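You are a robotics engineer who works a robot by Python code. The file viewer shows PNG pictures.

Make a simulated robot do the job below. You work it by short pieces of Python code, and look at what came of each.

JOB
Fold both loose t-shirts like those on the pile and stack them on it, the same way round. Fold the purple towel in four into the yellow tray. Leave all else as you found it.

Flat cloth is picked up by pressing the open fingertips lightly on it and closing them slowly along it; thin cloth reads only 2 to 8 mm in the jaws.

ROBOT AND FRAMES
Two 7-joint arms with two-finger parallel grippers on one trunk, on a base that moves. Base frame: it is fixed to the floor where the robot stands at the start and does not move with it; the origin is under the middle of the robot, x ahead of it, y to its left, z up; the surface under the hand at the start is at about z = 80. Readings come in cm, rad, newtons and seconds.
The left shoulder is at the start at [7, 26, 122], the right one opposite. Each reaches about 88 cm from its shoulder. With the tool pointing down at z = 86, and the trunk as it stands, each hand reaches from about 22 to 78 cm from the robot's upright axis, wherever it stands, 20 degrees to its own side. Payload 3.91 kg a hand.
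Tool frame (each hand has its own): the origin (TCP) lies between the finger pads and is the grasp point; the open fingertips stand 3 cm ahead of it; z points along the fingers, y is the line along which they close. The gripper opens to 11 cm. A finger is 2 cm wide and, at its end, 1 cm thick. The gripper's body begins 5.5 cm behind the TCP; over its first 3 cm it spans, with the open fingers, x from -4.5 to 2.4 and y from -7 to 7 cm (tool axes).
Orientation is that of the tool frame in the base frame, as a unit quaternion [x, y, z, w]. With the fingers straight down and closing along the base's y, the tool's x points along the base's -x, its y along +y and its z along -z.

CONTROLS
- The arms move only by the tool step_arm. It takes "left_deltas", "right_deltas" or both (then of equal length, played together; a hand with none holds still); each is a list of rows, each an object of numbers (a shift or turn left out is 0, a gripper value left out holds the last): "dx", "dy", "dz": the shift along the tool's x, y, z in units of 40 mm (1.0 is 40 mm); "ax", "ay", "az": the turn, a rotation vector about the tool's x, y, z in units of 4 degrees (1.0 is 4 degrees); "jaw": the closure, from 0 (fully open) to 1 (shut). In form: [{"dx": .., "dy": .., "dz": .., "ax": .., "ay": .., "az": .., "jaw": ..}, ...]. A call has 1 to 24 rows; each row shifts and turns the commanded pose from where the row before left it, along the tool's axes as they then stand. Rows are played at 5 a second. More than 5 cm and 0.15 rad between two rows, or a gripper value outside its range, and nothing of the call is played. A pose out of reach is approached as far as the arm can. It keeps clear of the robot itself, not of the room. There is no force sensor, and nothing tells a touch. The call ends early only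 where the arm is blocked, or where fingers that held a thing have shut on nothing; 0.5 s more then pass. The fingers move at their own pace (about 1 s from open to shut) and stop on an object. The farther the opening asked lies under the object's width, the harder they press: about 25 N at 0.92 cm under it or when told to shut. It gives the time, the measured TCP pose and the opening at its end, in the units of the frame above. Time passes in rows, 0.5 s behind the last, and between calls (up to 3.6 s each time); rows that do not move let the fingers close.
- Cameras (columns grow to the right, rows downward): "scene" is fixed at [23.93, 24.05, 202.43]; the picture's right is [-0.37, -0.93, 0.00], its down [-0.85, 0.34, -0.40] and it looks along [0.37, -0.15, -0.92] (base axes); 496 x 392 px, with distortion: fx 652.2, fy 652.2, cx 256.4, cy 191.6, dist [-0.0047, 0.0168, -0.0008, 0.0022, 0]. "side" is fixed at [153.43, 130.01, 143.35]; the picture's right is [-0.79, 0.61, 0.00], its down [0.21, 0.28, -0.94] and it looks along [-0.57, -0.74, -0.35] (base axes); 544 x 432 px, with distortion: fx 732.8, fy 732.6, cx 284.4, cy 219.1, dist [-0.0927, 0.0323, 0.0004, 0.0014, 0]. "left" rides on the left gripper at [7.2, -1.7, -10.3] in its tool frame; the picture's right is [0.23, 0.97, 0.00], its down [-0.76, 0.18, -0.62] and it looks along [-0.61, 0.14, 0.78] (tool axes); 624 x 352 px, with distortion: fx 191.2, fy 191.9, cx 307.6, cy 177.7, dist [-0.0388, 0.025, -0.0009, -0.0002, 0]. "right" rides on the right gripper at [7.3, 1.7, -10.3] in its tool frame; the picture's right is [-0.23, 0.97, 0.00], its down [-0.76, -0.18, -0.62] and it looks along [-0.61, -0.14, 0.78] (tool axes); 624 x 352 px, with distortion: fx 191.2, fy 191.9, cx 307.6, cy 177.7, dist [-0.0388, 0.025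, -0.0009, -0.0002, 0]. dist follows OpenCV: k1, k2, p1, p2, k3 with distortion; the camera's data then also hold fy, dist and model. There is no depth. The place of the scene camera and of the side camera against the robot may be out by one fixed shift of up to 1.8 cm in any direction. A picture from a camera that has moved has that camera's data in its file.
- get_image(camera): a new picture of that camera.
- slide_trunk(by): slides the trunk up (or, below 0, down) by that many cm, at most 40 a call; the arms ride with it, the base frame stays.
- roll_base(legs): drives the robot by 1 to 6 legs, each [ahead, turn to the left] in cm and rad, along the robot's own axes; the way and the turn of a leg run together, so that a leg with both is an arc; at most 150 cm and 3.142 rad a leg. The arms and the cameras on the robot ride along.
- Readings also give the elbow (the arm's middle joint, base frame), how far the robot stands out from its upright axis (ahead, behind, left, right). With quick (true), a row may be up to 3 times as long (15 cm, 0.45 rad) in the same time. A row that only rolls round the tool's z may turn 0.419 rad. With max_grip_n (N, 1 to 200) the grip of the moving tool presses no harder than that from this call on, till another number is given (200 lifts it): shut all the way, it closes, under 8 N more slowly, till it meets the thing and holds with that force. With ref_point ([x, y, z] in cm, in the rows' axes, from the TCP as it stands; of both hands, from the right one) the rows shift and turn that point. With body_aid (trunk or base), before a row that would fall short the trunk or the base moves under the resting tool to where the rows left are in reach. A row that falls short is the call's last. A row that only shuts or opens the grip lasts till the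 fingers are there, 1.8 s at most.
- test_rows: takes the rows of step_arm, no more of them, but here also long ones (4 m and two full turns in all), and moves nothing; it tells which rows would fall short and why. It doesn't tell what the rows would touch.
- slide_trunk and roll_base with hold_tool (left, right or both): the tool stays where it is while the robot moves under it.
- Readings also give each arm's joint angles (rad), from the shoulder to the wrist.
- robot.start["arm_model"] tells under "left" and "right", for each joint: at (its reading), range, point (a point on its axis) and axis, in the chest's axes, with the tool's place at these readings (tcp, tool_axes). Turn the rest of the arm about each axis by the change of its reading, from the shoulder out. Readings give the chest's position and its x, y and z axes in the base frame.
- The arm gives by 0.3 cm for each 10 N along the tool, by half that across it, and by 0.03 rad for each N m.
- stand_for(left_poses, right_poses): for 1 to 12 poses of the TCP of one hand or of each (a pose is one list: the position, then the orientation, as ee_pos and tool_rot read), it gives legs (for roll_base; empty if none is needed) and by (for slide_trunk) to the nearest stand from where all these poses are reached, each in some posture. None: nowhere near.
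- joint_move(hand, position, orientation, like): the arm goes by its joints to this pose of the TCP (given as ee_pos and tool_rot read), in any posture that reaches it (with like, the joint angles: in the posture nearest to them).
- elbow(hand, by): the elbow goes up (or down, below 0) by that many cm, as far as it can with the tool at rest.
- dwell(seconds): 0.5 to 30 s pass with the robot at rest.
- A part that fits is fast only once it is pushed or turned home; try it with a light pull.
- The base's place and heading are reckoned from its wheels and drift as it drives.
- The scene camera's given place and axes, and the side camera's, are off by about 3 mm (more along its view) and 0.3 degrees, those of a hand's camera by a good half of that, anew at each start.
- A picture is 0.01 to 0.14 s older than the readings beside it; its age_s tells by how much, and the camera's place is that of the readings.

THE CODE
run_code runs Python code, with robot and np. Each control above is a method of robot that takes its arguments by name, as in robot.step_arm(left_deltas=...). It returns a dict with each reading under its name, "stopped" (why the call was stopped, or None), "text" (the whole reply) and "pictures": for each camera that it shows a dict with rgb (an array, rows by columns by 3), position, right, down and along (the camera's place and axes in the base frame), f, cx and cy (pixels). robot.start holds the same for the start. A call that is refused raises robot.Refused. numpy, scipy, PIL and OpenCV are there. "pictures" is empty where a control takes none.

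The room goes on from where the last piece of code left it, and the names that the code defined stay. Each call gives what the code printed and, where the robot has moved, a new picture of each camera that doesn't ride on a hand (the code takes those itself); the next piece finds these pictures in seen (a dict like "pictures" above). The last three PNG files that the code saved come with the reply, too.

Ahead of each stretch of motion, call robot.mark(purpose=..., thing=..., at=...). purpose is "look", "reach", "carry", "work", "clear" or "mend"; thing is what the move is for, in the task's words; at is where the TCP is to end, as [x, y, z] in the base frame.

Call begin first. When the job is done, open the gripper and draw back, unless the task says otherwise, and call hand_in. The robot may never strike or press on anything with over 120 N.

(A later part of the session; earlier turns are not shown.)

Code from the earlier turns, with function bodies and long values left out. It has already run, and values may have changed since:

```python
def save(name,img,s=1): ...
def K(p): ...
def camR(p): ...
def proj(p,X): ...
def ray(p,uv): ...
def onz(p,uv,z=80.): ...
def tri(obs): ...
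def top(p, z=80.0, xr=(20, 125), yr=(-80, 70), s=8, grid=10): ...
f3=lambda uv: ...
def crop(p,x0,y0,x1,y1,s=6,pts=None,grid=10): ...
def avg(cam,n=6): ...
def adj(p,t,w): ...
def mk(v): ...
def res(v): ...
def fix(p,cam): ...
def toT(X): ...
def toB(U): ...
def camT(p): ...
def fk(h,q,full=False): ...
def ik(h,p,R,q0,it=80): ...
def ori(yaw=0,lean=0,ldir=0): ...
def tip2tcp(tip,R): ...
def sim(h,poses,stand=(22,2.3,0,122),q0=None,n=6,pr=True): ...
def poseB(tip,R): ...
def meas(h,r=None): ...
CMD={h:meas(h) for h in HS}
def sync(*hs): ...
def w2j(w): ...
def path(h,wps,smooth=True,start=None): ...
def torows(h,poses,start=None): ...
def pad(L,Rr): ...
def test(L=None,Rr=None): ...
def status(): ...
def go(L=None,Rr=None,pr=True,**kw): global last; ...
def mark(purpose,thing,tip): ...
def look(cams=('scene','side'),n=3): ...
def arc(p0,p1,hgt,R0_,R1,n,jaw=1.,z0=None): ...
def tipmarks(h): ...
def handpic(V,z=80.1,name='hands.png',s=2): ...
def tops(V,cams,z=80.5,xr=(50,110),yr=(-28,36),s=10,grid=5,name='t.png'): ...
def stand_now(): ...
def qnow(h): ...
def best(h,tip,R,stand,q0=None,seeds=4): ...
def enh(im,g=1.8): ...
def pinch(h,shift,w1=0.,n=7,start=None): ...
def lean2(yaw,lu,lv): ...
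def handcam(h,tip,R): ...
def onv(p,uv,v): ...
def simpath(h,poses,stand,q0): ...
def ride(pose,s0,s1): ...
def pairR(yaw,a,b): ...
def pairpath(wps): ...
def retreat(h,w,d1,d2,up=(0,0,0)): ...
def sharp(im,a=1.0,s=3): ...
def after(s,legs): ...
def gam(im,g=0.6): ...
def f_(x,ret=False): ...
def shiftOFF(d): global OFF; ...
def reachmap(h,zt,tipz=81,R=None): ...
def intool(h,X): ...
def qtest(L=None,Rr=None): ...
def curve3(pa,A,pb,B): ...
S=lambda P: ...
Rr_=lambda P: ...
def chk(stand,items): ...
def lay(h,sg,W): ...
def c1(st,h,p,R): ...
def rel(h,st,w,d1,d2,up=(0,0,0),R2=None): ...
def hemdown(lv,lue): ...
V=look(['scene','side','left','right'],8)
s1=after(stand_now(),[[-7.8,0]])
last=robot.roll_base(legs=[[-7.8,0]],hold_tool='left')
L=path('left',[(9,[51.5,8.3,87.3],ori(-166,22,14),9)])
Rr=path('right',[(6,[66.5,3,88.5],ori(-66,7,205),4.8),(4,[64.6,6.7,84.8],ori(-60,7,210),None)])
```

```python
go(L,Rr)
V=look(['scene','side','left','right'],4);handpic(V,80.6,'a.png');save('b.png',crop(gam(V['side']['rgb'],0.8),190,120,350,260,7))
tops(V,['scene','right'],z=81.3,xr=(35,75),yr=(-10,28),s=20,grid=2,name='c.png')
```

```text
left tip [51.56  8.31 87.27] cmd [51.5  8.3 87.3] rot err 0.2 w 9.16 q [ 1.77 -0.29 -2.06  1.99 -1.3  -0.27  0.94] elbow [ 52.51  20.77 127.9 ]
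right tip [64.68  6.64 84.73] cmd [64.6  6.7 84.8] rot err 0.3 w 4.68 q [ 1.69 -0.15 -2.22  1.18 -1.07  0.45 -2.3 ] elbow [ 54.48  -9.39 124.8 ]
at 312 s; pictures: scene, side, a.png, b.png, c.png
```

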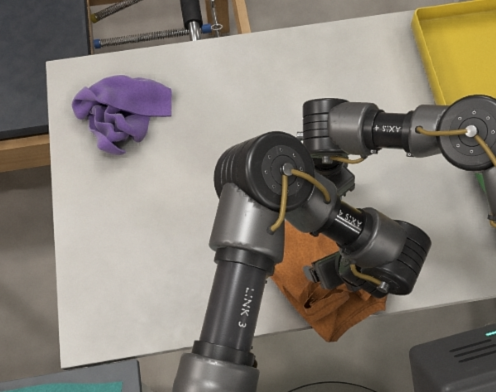

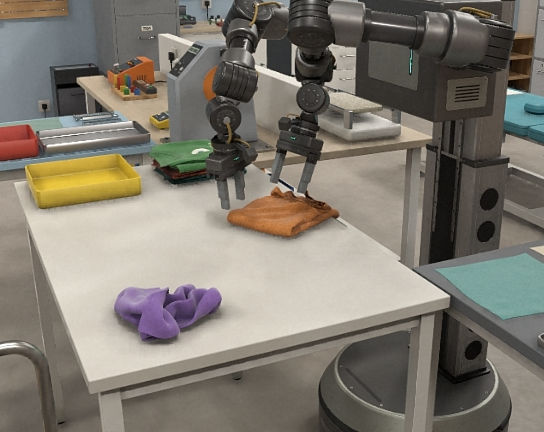

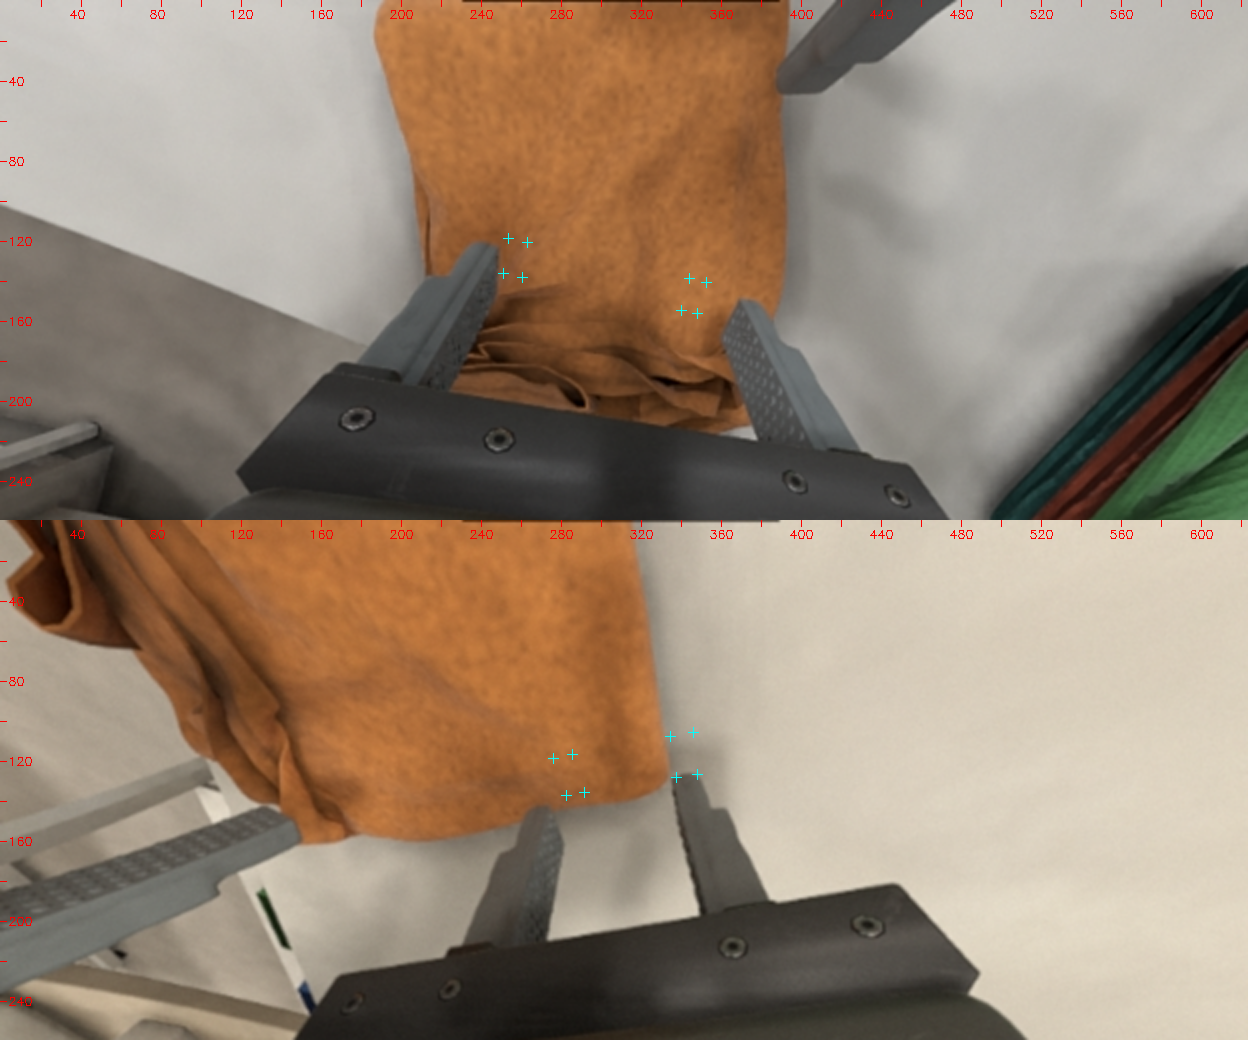

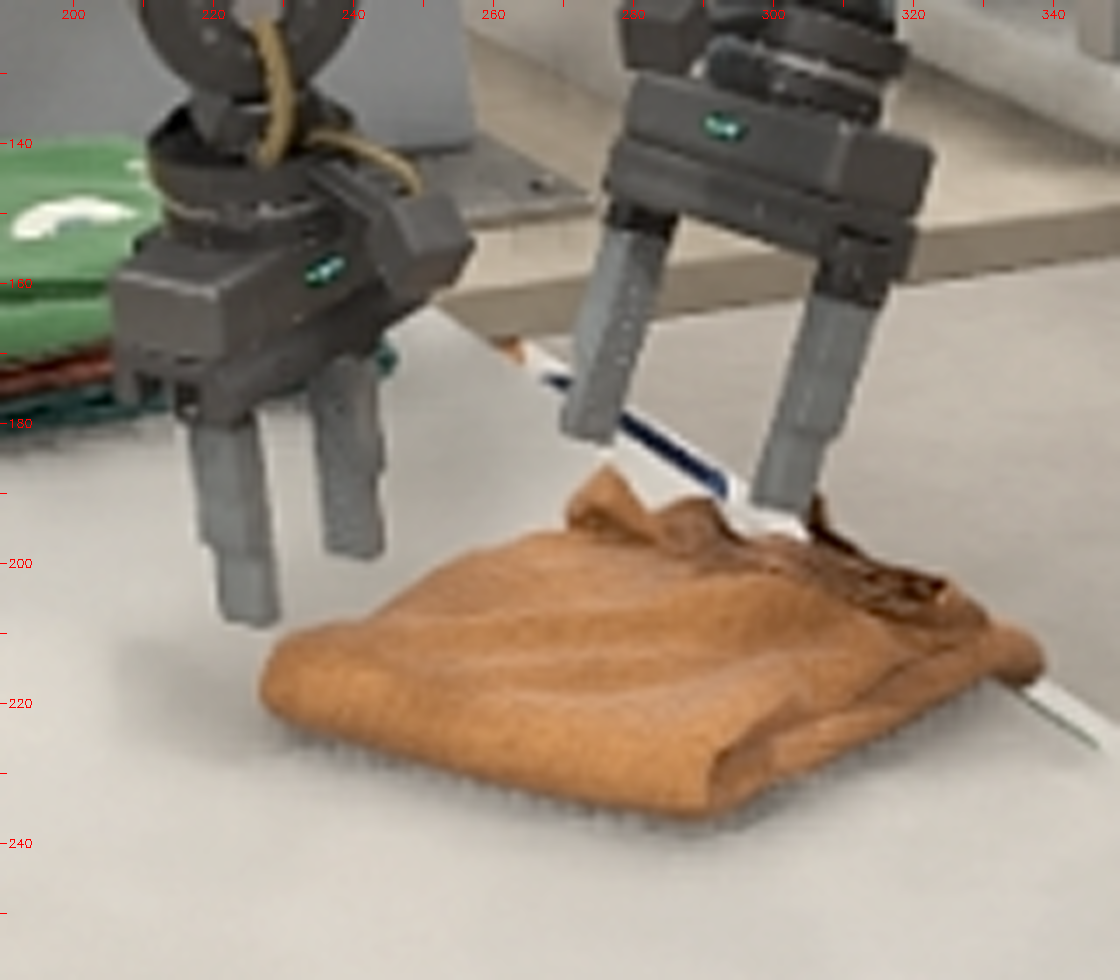

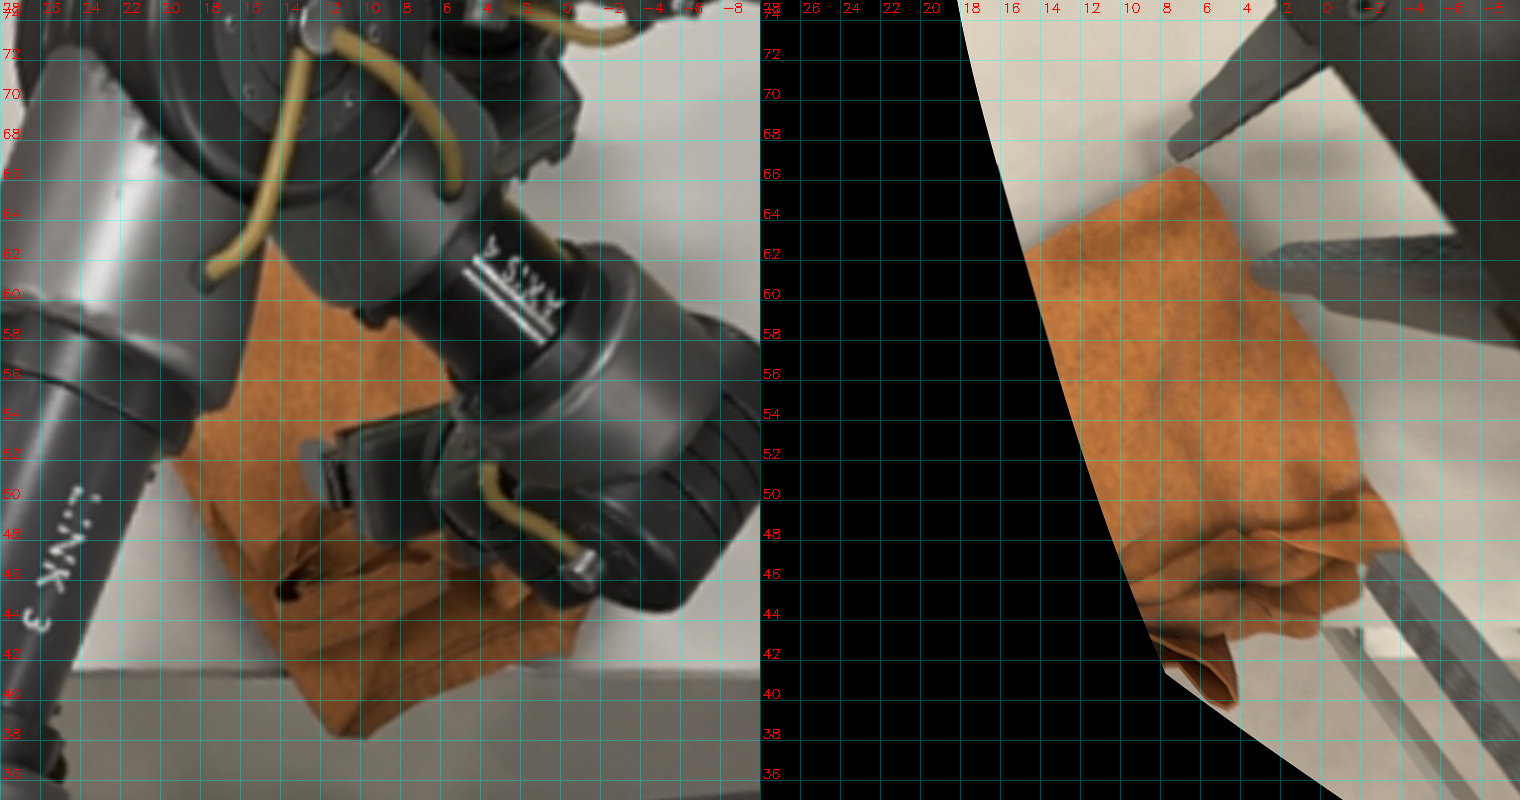

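```python
def nosegrasp(h,c,R,a,n0=4):
    P=path(h,[(n0,[c[0],c[1],81.6],R,4.8),(3,[c[0],c[1],80.35],None,None)])
    Q=pinch(h,(-1.6*a[0],-1.6*a[1]),start=P[-1],n=8)
    return P+[(p+[0,0,0.2*min(1,(i+1)/5)],R_,j) for i,(p,R_,j) in enumerate(Q)]
a30=np.array([np.cos(np.radians(30)),np.sin(np.radians(30))])
Rr=nosegrasp('right',(64.15,7.45),ori(-60,7,210),a30)
t=qtest(None,Rr);print(t)
if 'every row is in reach' in t:
    mark('reach','orange t-shirt',[62.8,6.7,80.5]);go(None,Rr)
    V=look(['scene','side','left','right'],4);handpic(V,80.6,'a.png');save('b.png',crop(gam(V['side']['rgb'],0.8),190,140,350,260,7))
    tops(V,['scene','left'],z=83.5,xr=(35,72),yr=(-10,28),s=20,grid=2,name='c.png')
```

```text
every row is in reach
left tip [51.52  8.34 87.28] cmd [51.5  8.3 87.3] rot err 0.2 w 9.16 q [ 1.77 -0.29 -2.06  1.99 -1.3  -0.27  0.94] elbow [ 52.51  20.77 127.9 ]
right tip [62.89  6.75 80.69] cmd [62.76  6.65 80.55] rot err 0.4 w 0.88 q [ 1.59 -0.14 -2.17  1.19 -1.09  0.33 -2.3 ] elbow [ 54.6   -9.98 121.4 ]
at 325 s; pictures: scene, side, a.png, b.png, c.png
```

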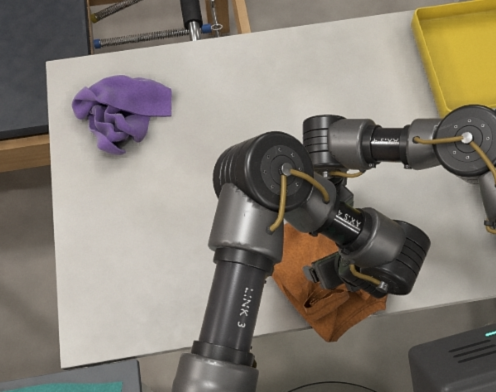

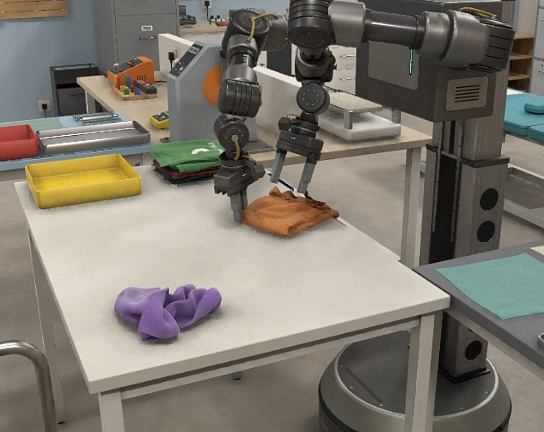

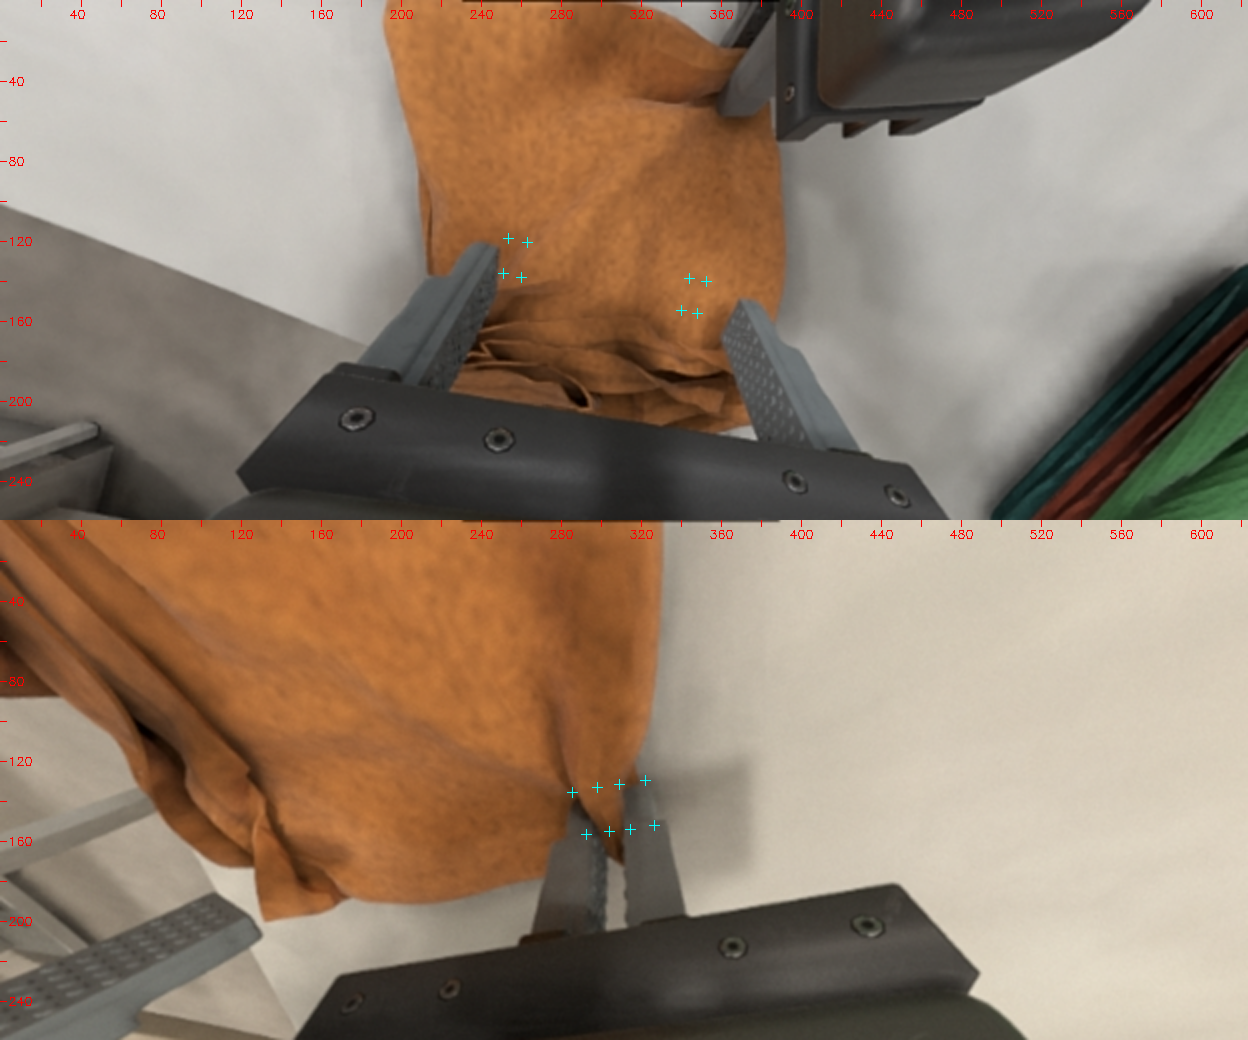

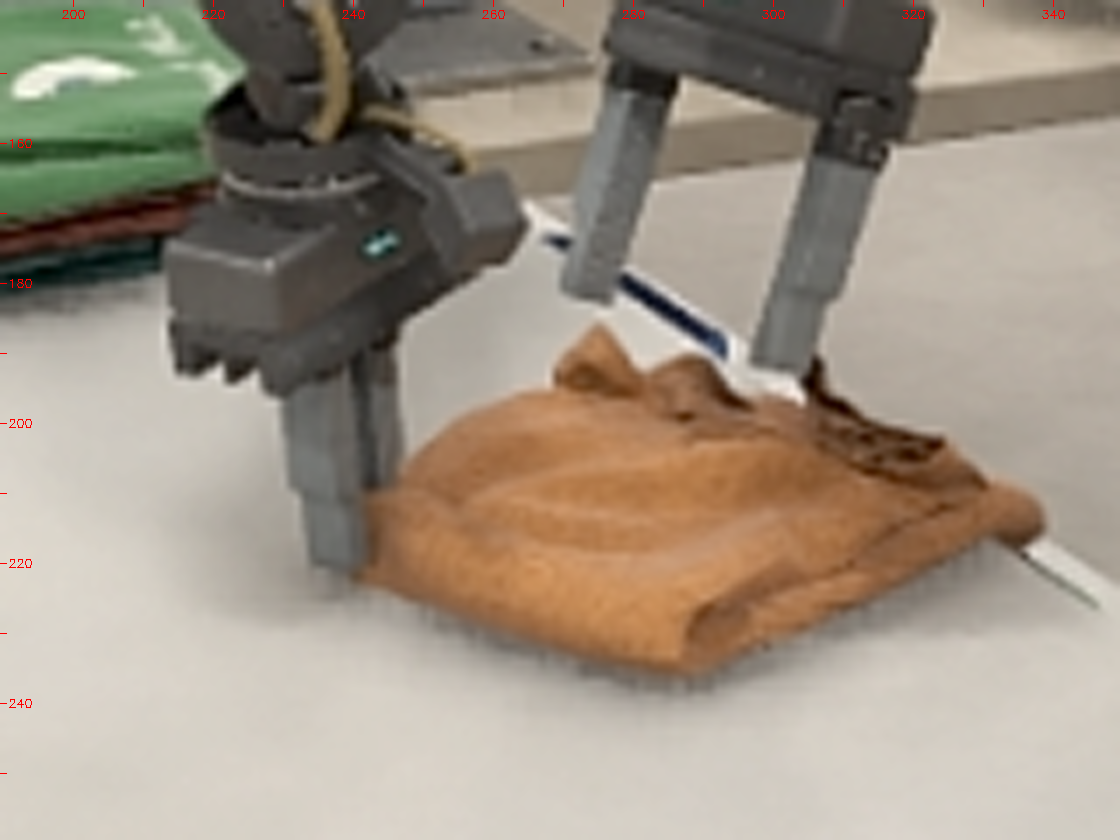

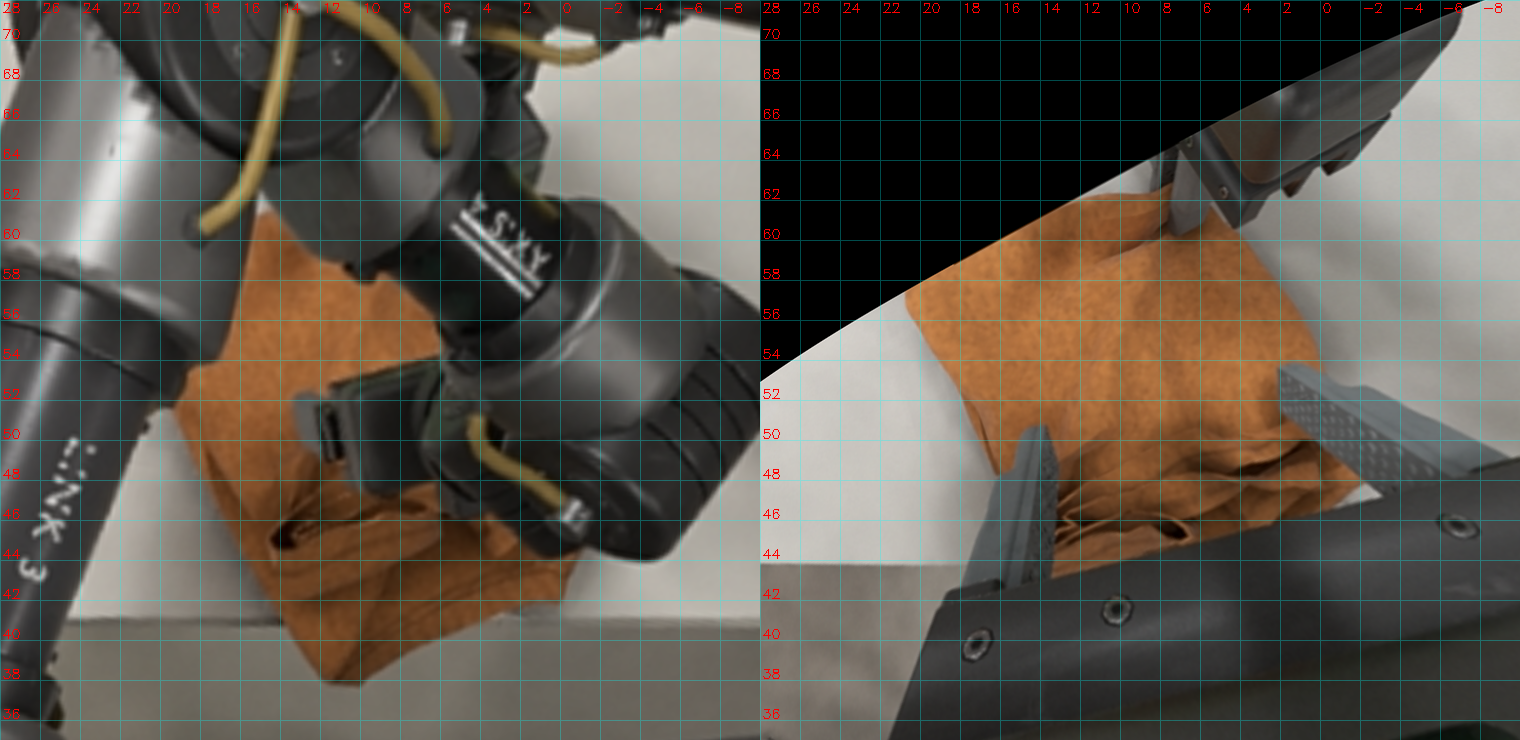

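```python
L=path('left',[(4,[51.3,7.6,83.4],ori(-165,20,15),8.8),(5,[46.5,6.3,83.1],ori(-165,17,15),None),(5,[41.3,4.9,82.55],ori(-165,12,15),None),(4,[41.8,6,87.3],ori(-160,8,15),None)])
t=qtest(L,None);print(t)
if 'every row is in reach' in t:
    mark('mend','orange t-shirt',[41.3,4.9,82.5]);go(L,None)
    V=look(['scene','side','left','right'],4);handpic(V,80.6,'a.png');save('b.png',crop(gam(V['side']['rgb'],0.8),200,150,360,260,7))
    tops(V,['scene','left'],z=82.5,xr=(33,72),yr=(-10,28),s=20,grid=2,name='c.png')
```

```text
every row is in reach
left tip [41.76  6.08 87.31] cmd [41.8  6.  87.3] rot err 0.3 w 8.88 q [ 1.75 -0.32 -1.95  2.11 -1.24 -0.14  1.16] elbow [ 52.21  19.78 127.2 ]
right tip [62.88  6.74 80.7 ] cmd [62.76  6.65 80.55] rot err 0.3 w 0.88 q [ 1.6  -0.14 -2.17  1.19 -1.09  0.34 -2.3 ] elbow [ 54.6   -9.98 121.3 ]
at 330 s; pictures: scene, side, a.png, b.png, c.png
```

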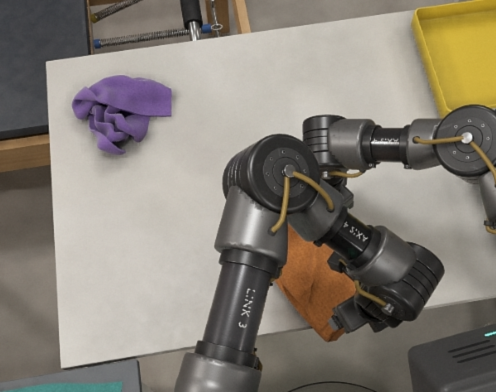

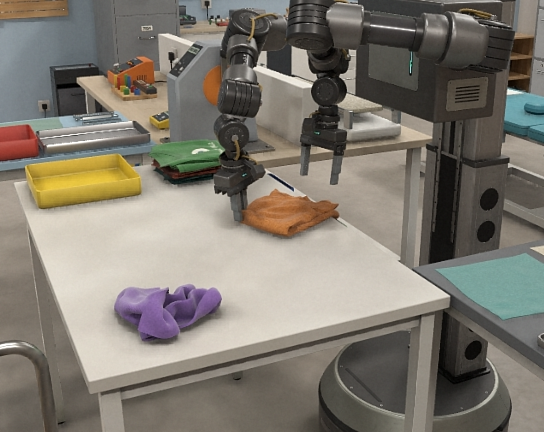

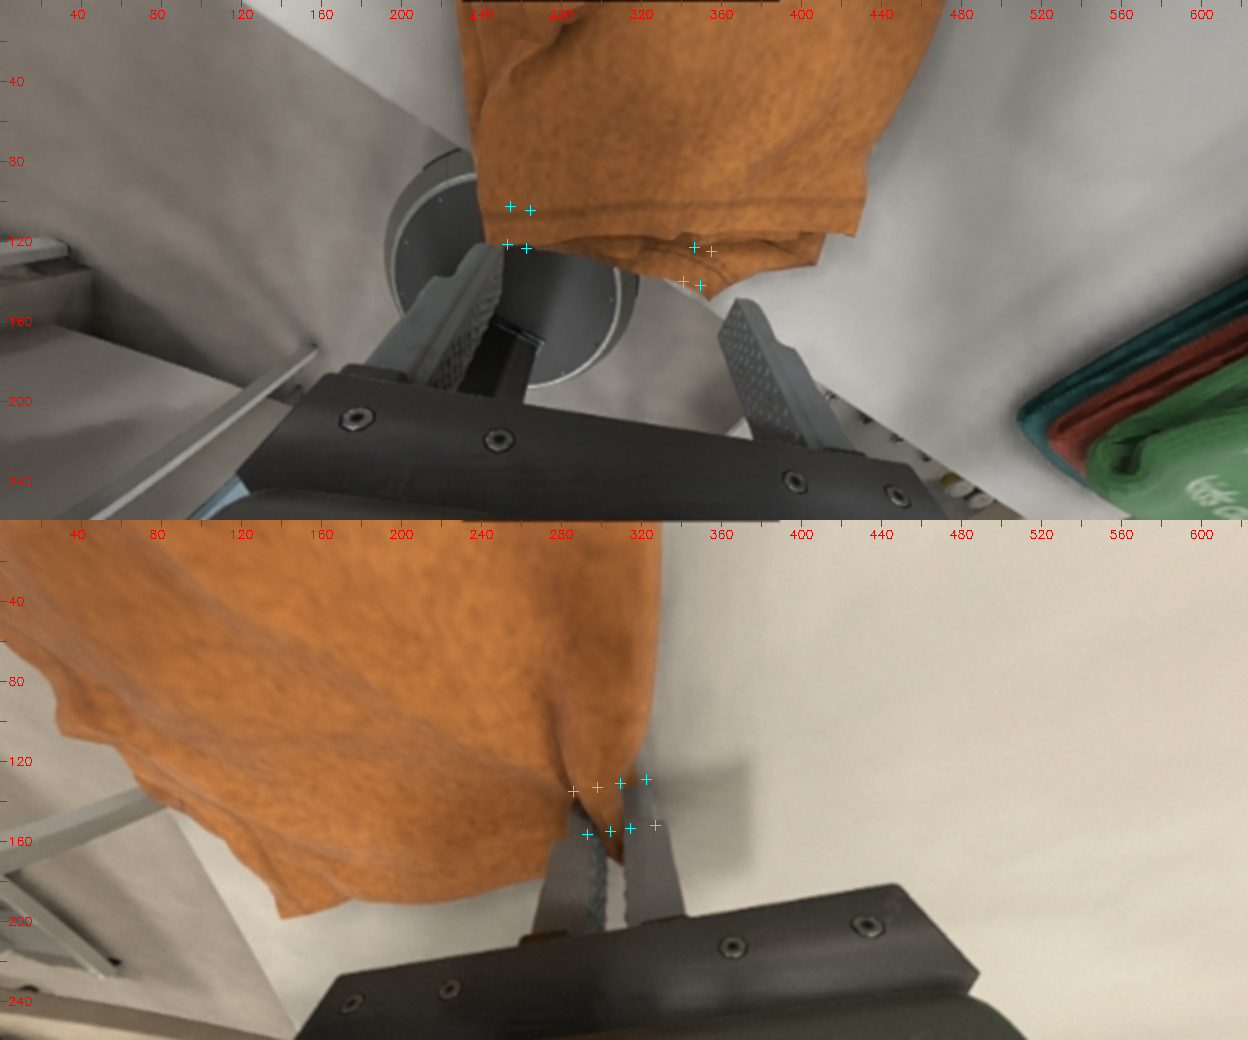

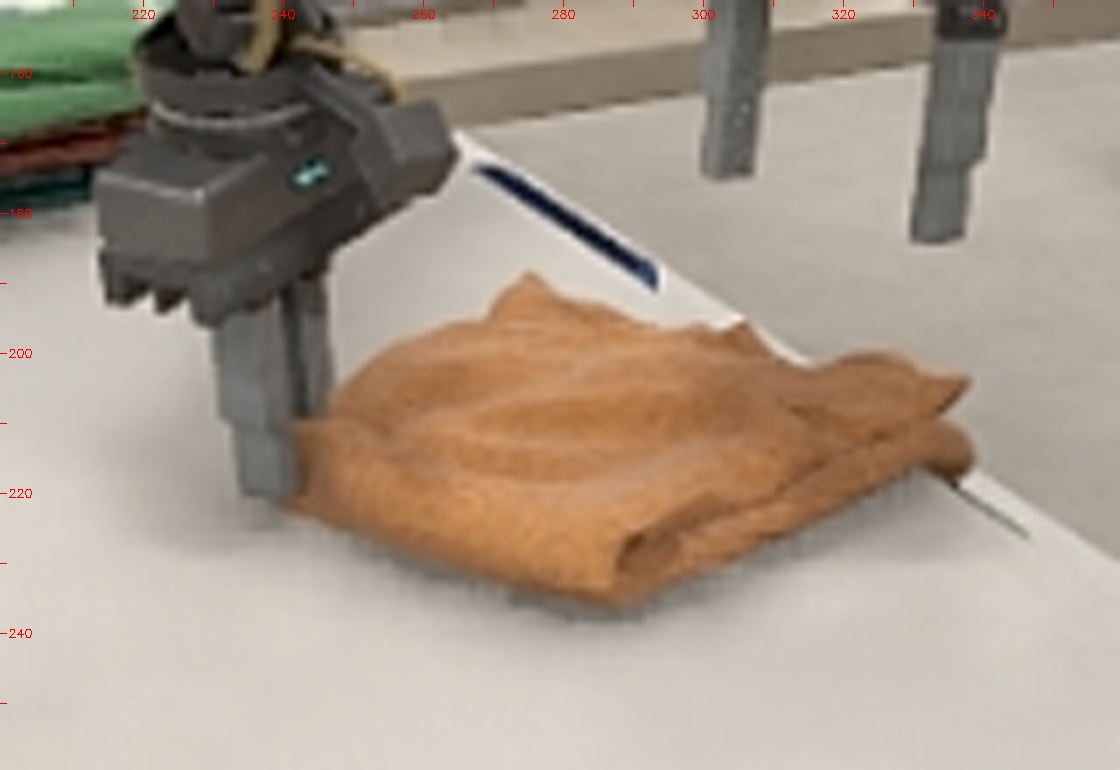

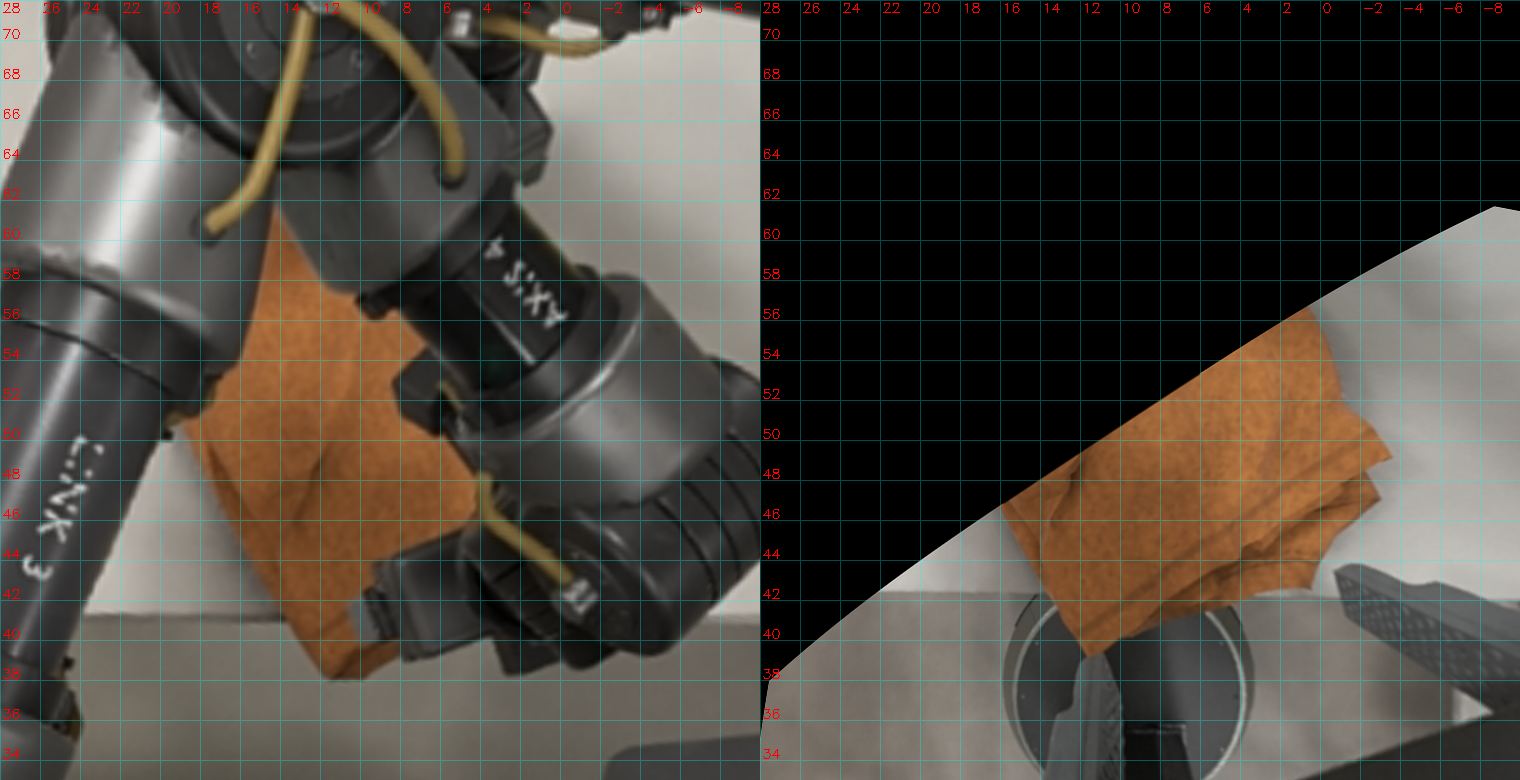

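```python
RL=pairR(-60,-9,-7);RR=pairR(-60,4,-7)
print(np.round(RL[:,2],2),np.round(RR[:,2],2),np.round(CMD['right'][1][:,2],2))
L=path('left',[(8,[47,19,90],pairR(-112,-6,0),5.5),(7,[56.7,19.7,85.2],RL,4.8)])
Rr=path('right',[(6,[62.76,6.65,80.9],RR,None)])
t=qtest(L,Rr);print(t)
if 'every row is in reach' in t:
    mark('reach','orange t-shirt',[56.7,19.7,80.5]);go(L,Rr)
    V=look(['scene','side','left','right'],4);handpic(V,81,'a.png');save('b.png',crop(gam(V['side']['rgb'],0.8),200,100,360,260,6))
    tops(V,['scene','left'],z=81.3,xr=(33,72),yr=(-10,28),s=20,grid=2,name='c.png')
```

```text
[-0.03 -0.2  -0.98] [-0.14 -0.   -0.99] [-0.11 -0.06 -0.99]
every row is in reach
left tip [56.74 19.72 85.17] cmd [56.7 19.7 85.2] rot err 0.2 w 4.78 q [ 1.58  0.4  -1.92  1.87 -1.04 -0.04  1.97] elbow [ 53.45  46.44 122.2 ]
right tip [62.84  6.68 80.93] cmd [62.76  6.65 80.9 ] rot err 0.2 w 0.86 q [ 1.58 -0.1  -2.16  1.19 -1.05  0.35 -2.33] elbow [ 54.92 -11.44 121.5 ]
at 334 s; pictures: scene, side, a.png, b.png, c.png
```

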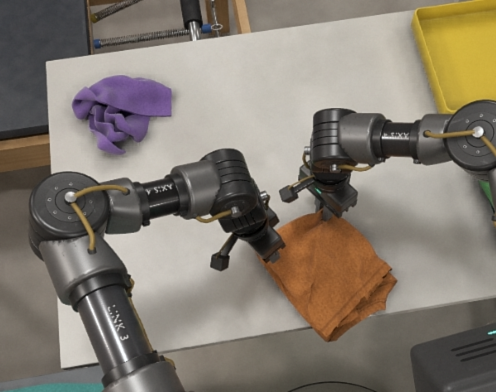

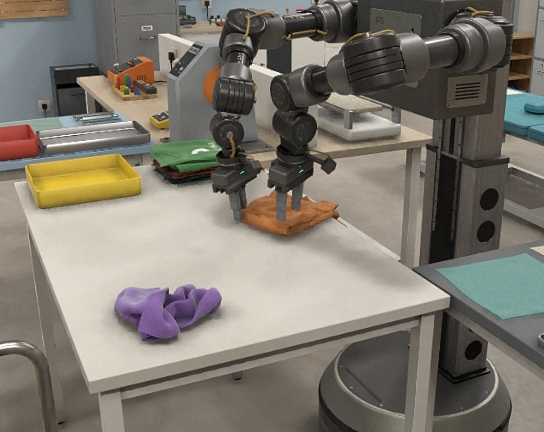

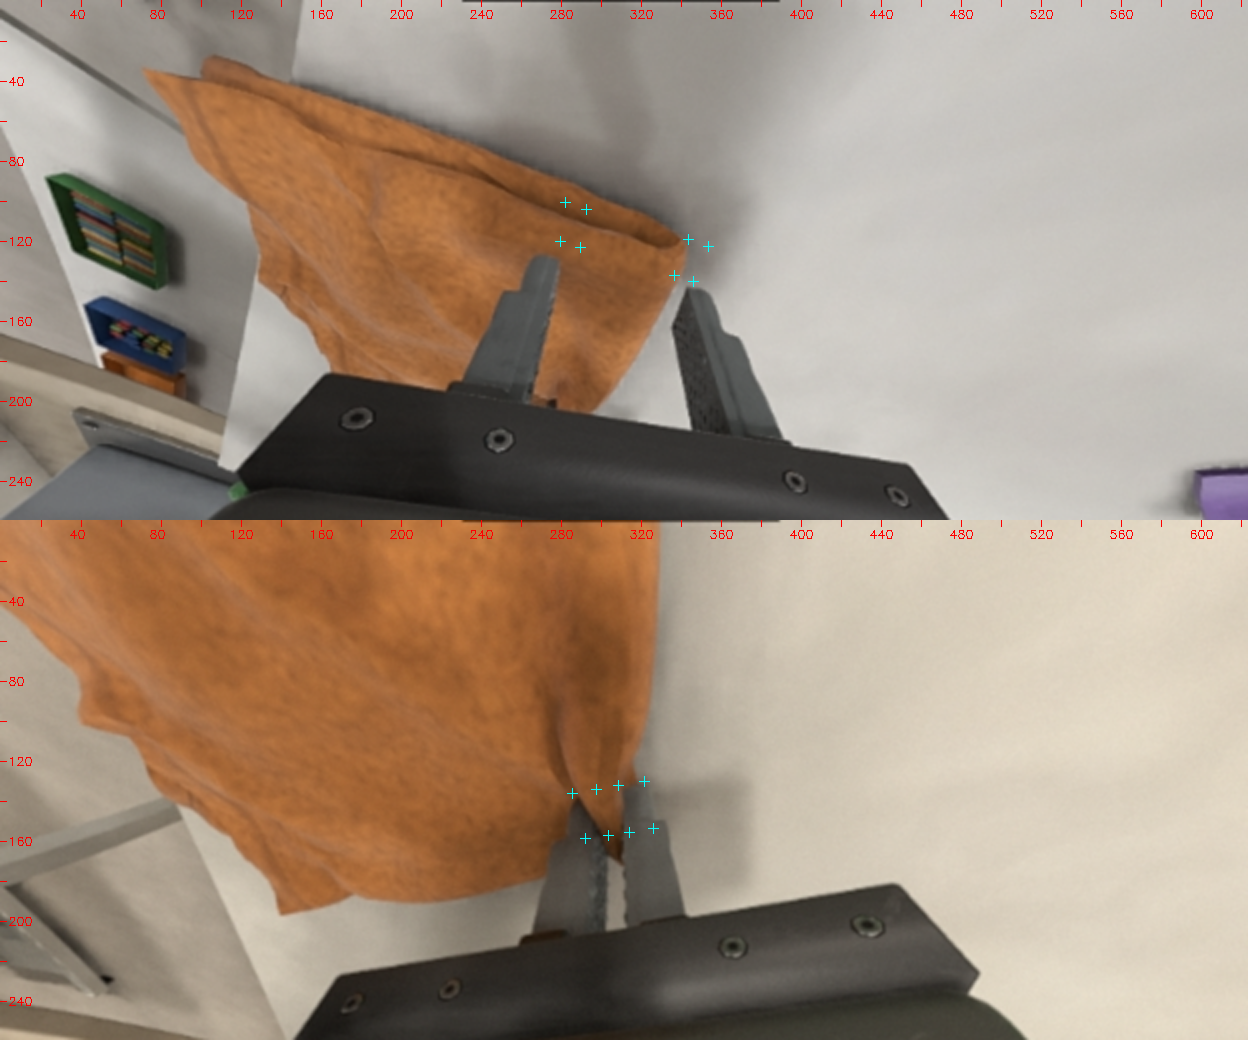

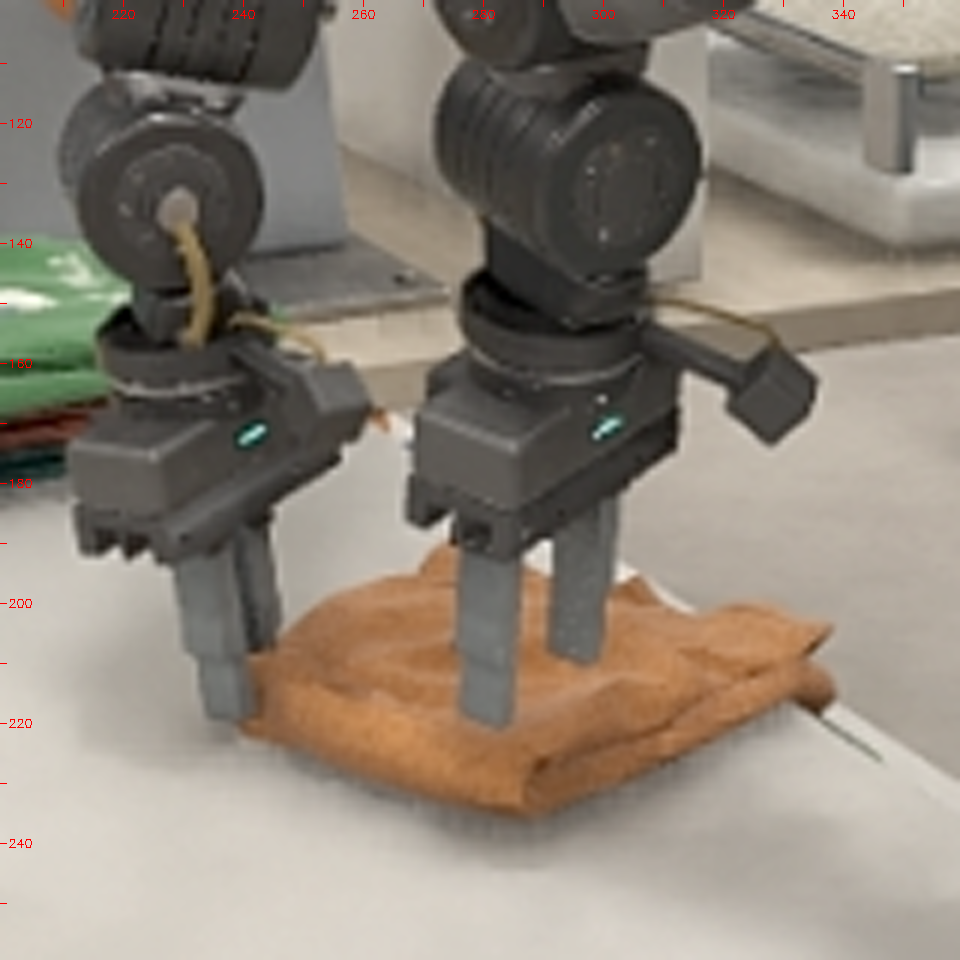

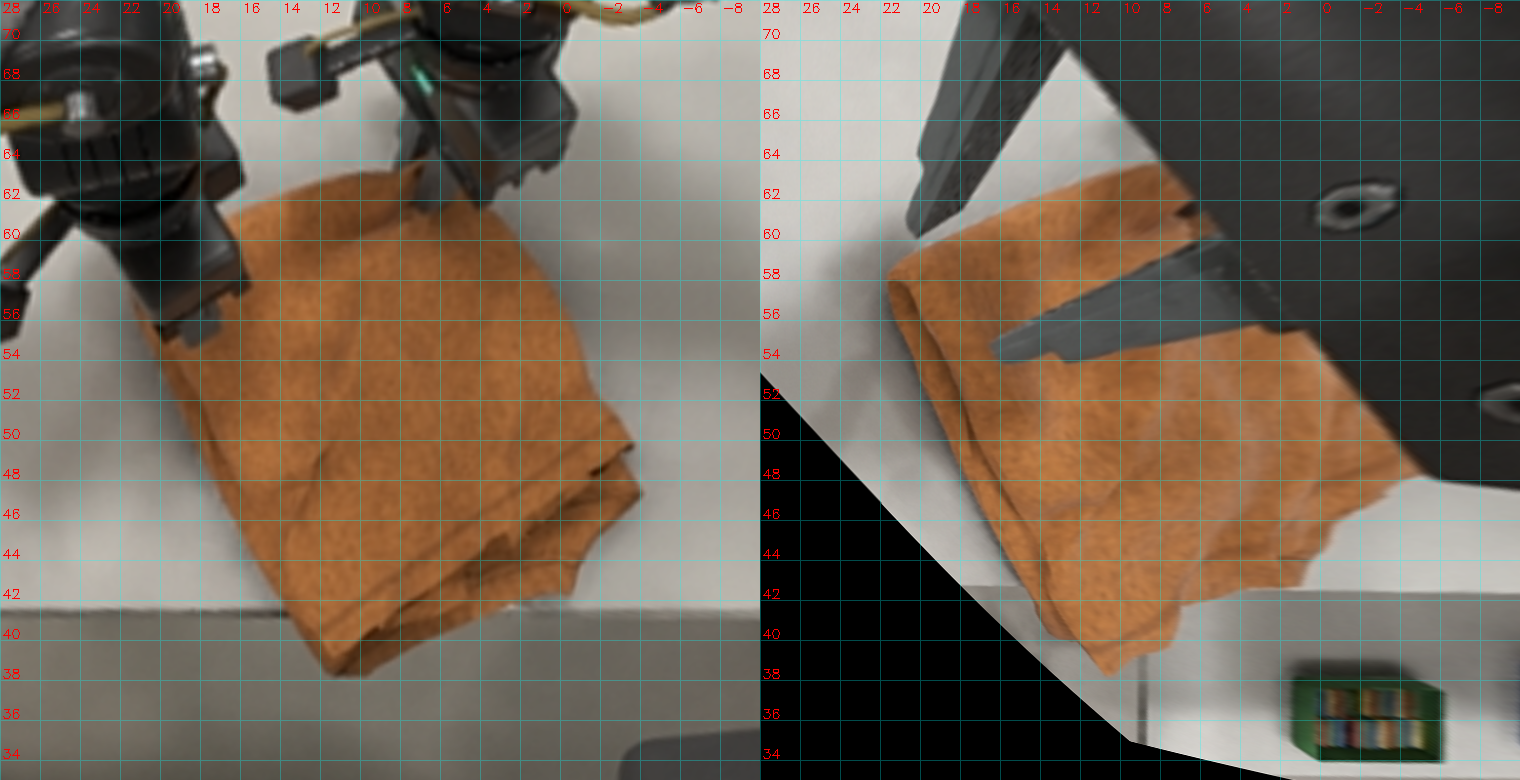

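```python
RL=pairR(-60,-11,-7)
L=[(p+[0,0,0.14],R,j) for p,R,j in nosegrasp('left',(57.45,19.4),RL,a30)]
t=qtest(L,None);print(t)
if 'every row is in reach' in t:
    go(L,None)
    V=look(['scene','side','left','right'],3);handpic(V,81,'a.png');save('b.png',crop(gam(V['side']['rgb'],0.8),200,100,360,260,6))
    tops(V,['scene'],z=84.5,xr=(40,80),yr=(-52,-15),s=20,grid=2,name='c.png')
```

```text
every row is in reach
left tip [56.19 18.64 80.84] cmd [56.06 18.6  80.69] rot err 0.2 w 0.86 q [ 1.48  0.39 -1.93  1.83 -0.98 -0.13  1.91] elbow [ 53.32  46.1  118.4 ]
right tip [62.82  6.71 80.94] cmd [62.76  6.65 80.9 ] rot err 0.2 w 0.84 q [ 1.58 -0.1  -2.16  1.19 -1.05  0.35 -2.33] elbow [ 54.92 -11.44 121.5 ]
at 337 s; pictures: scene, side, a.png, b.png, c.png
```

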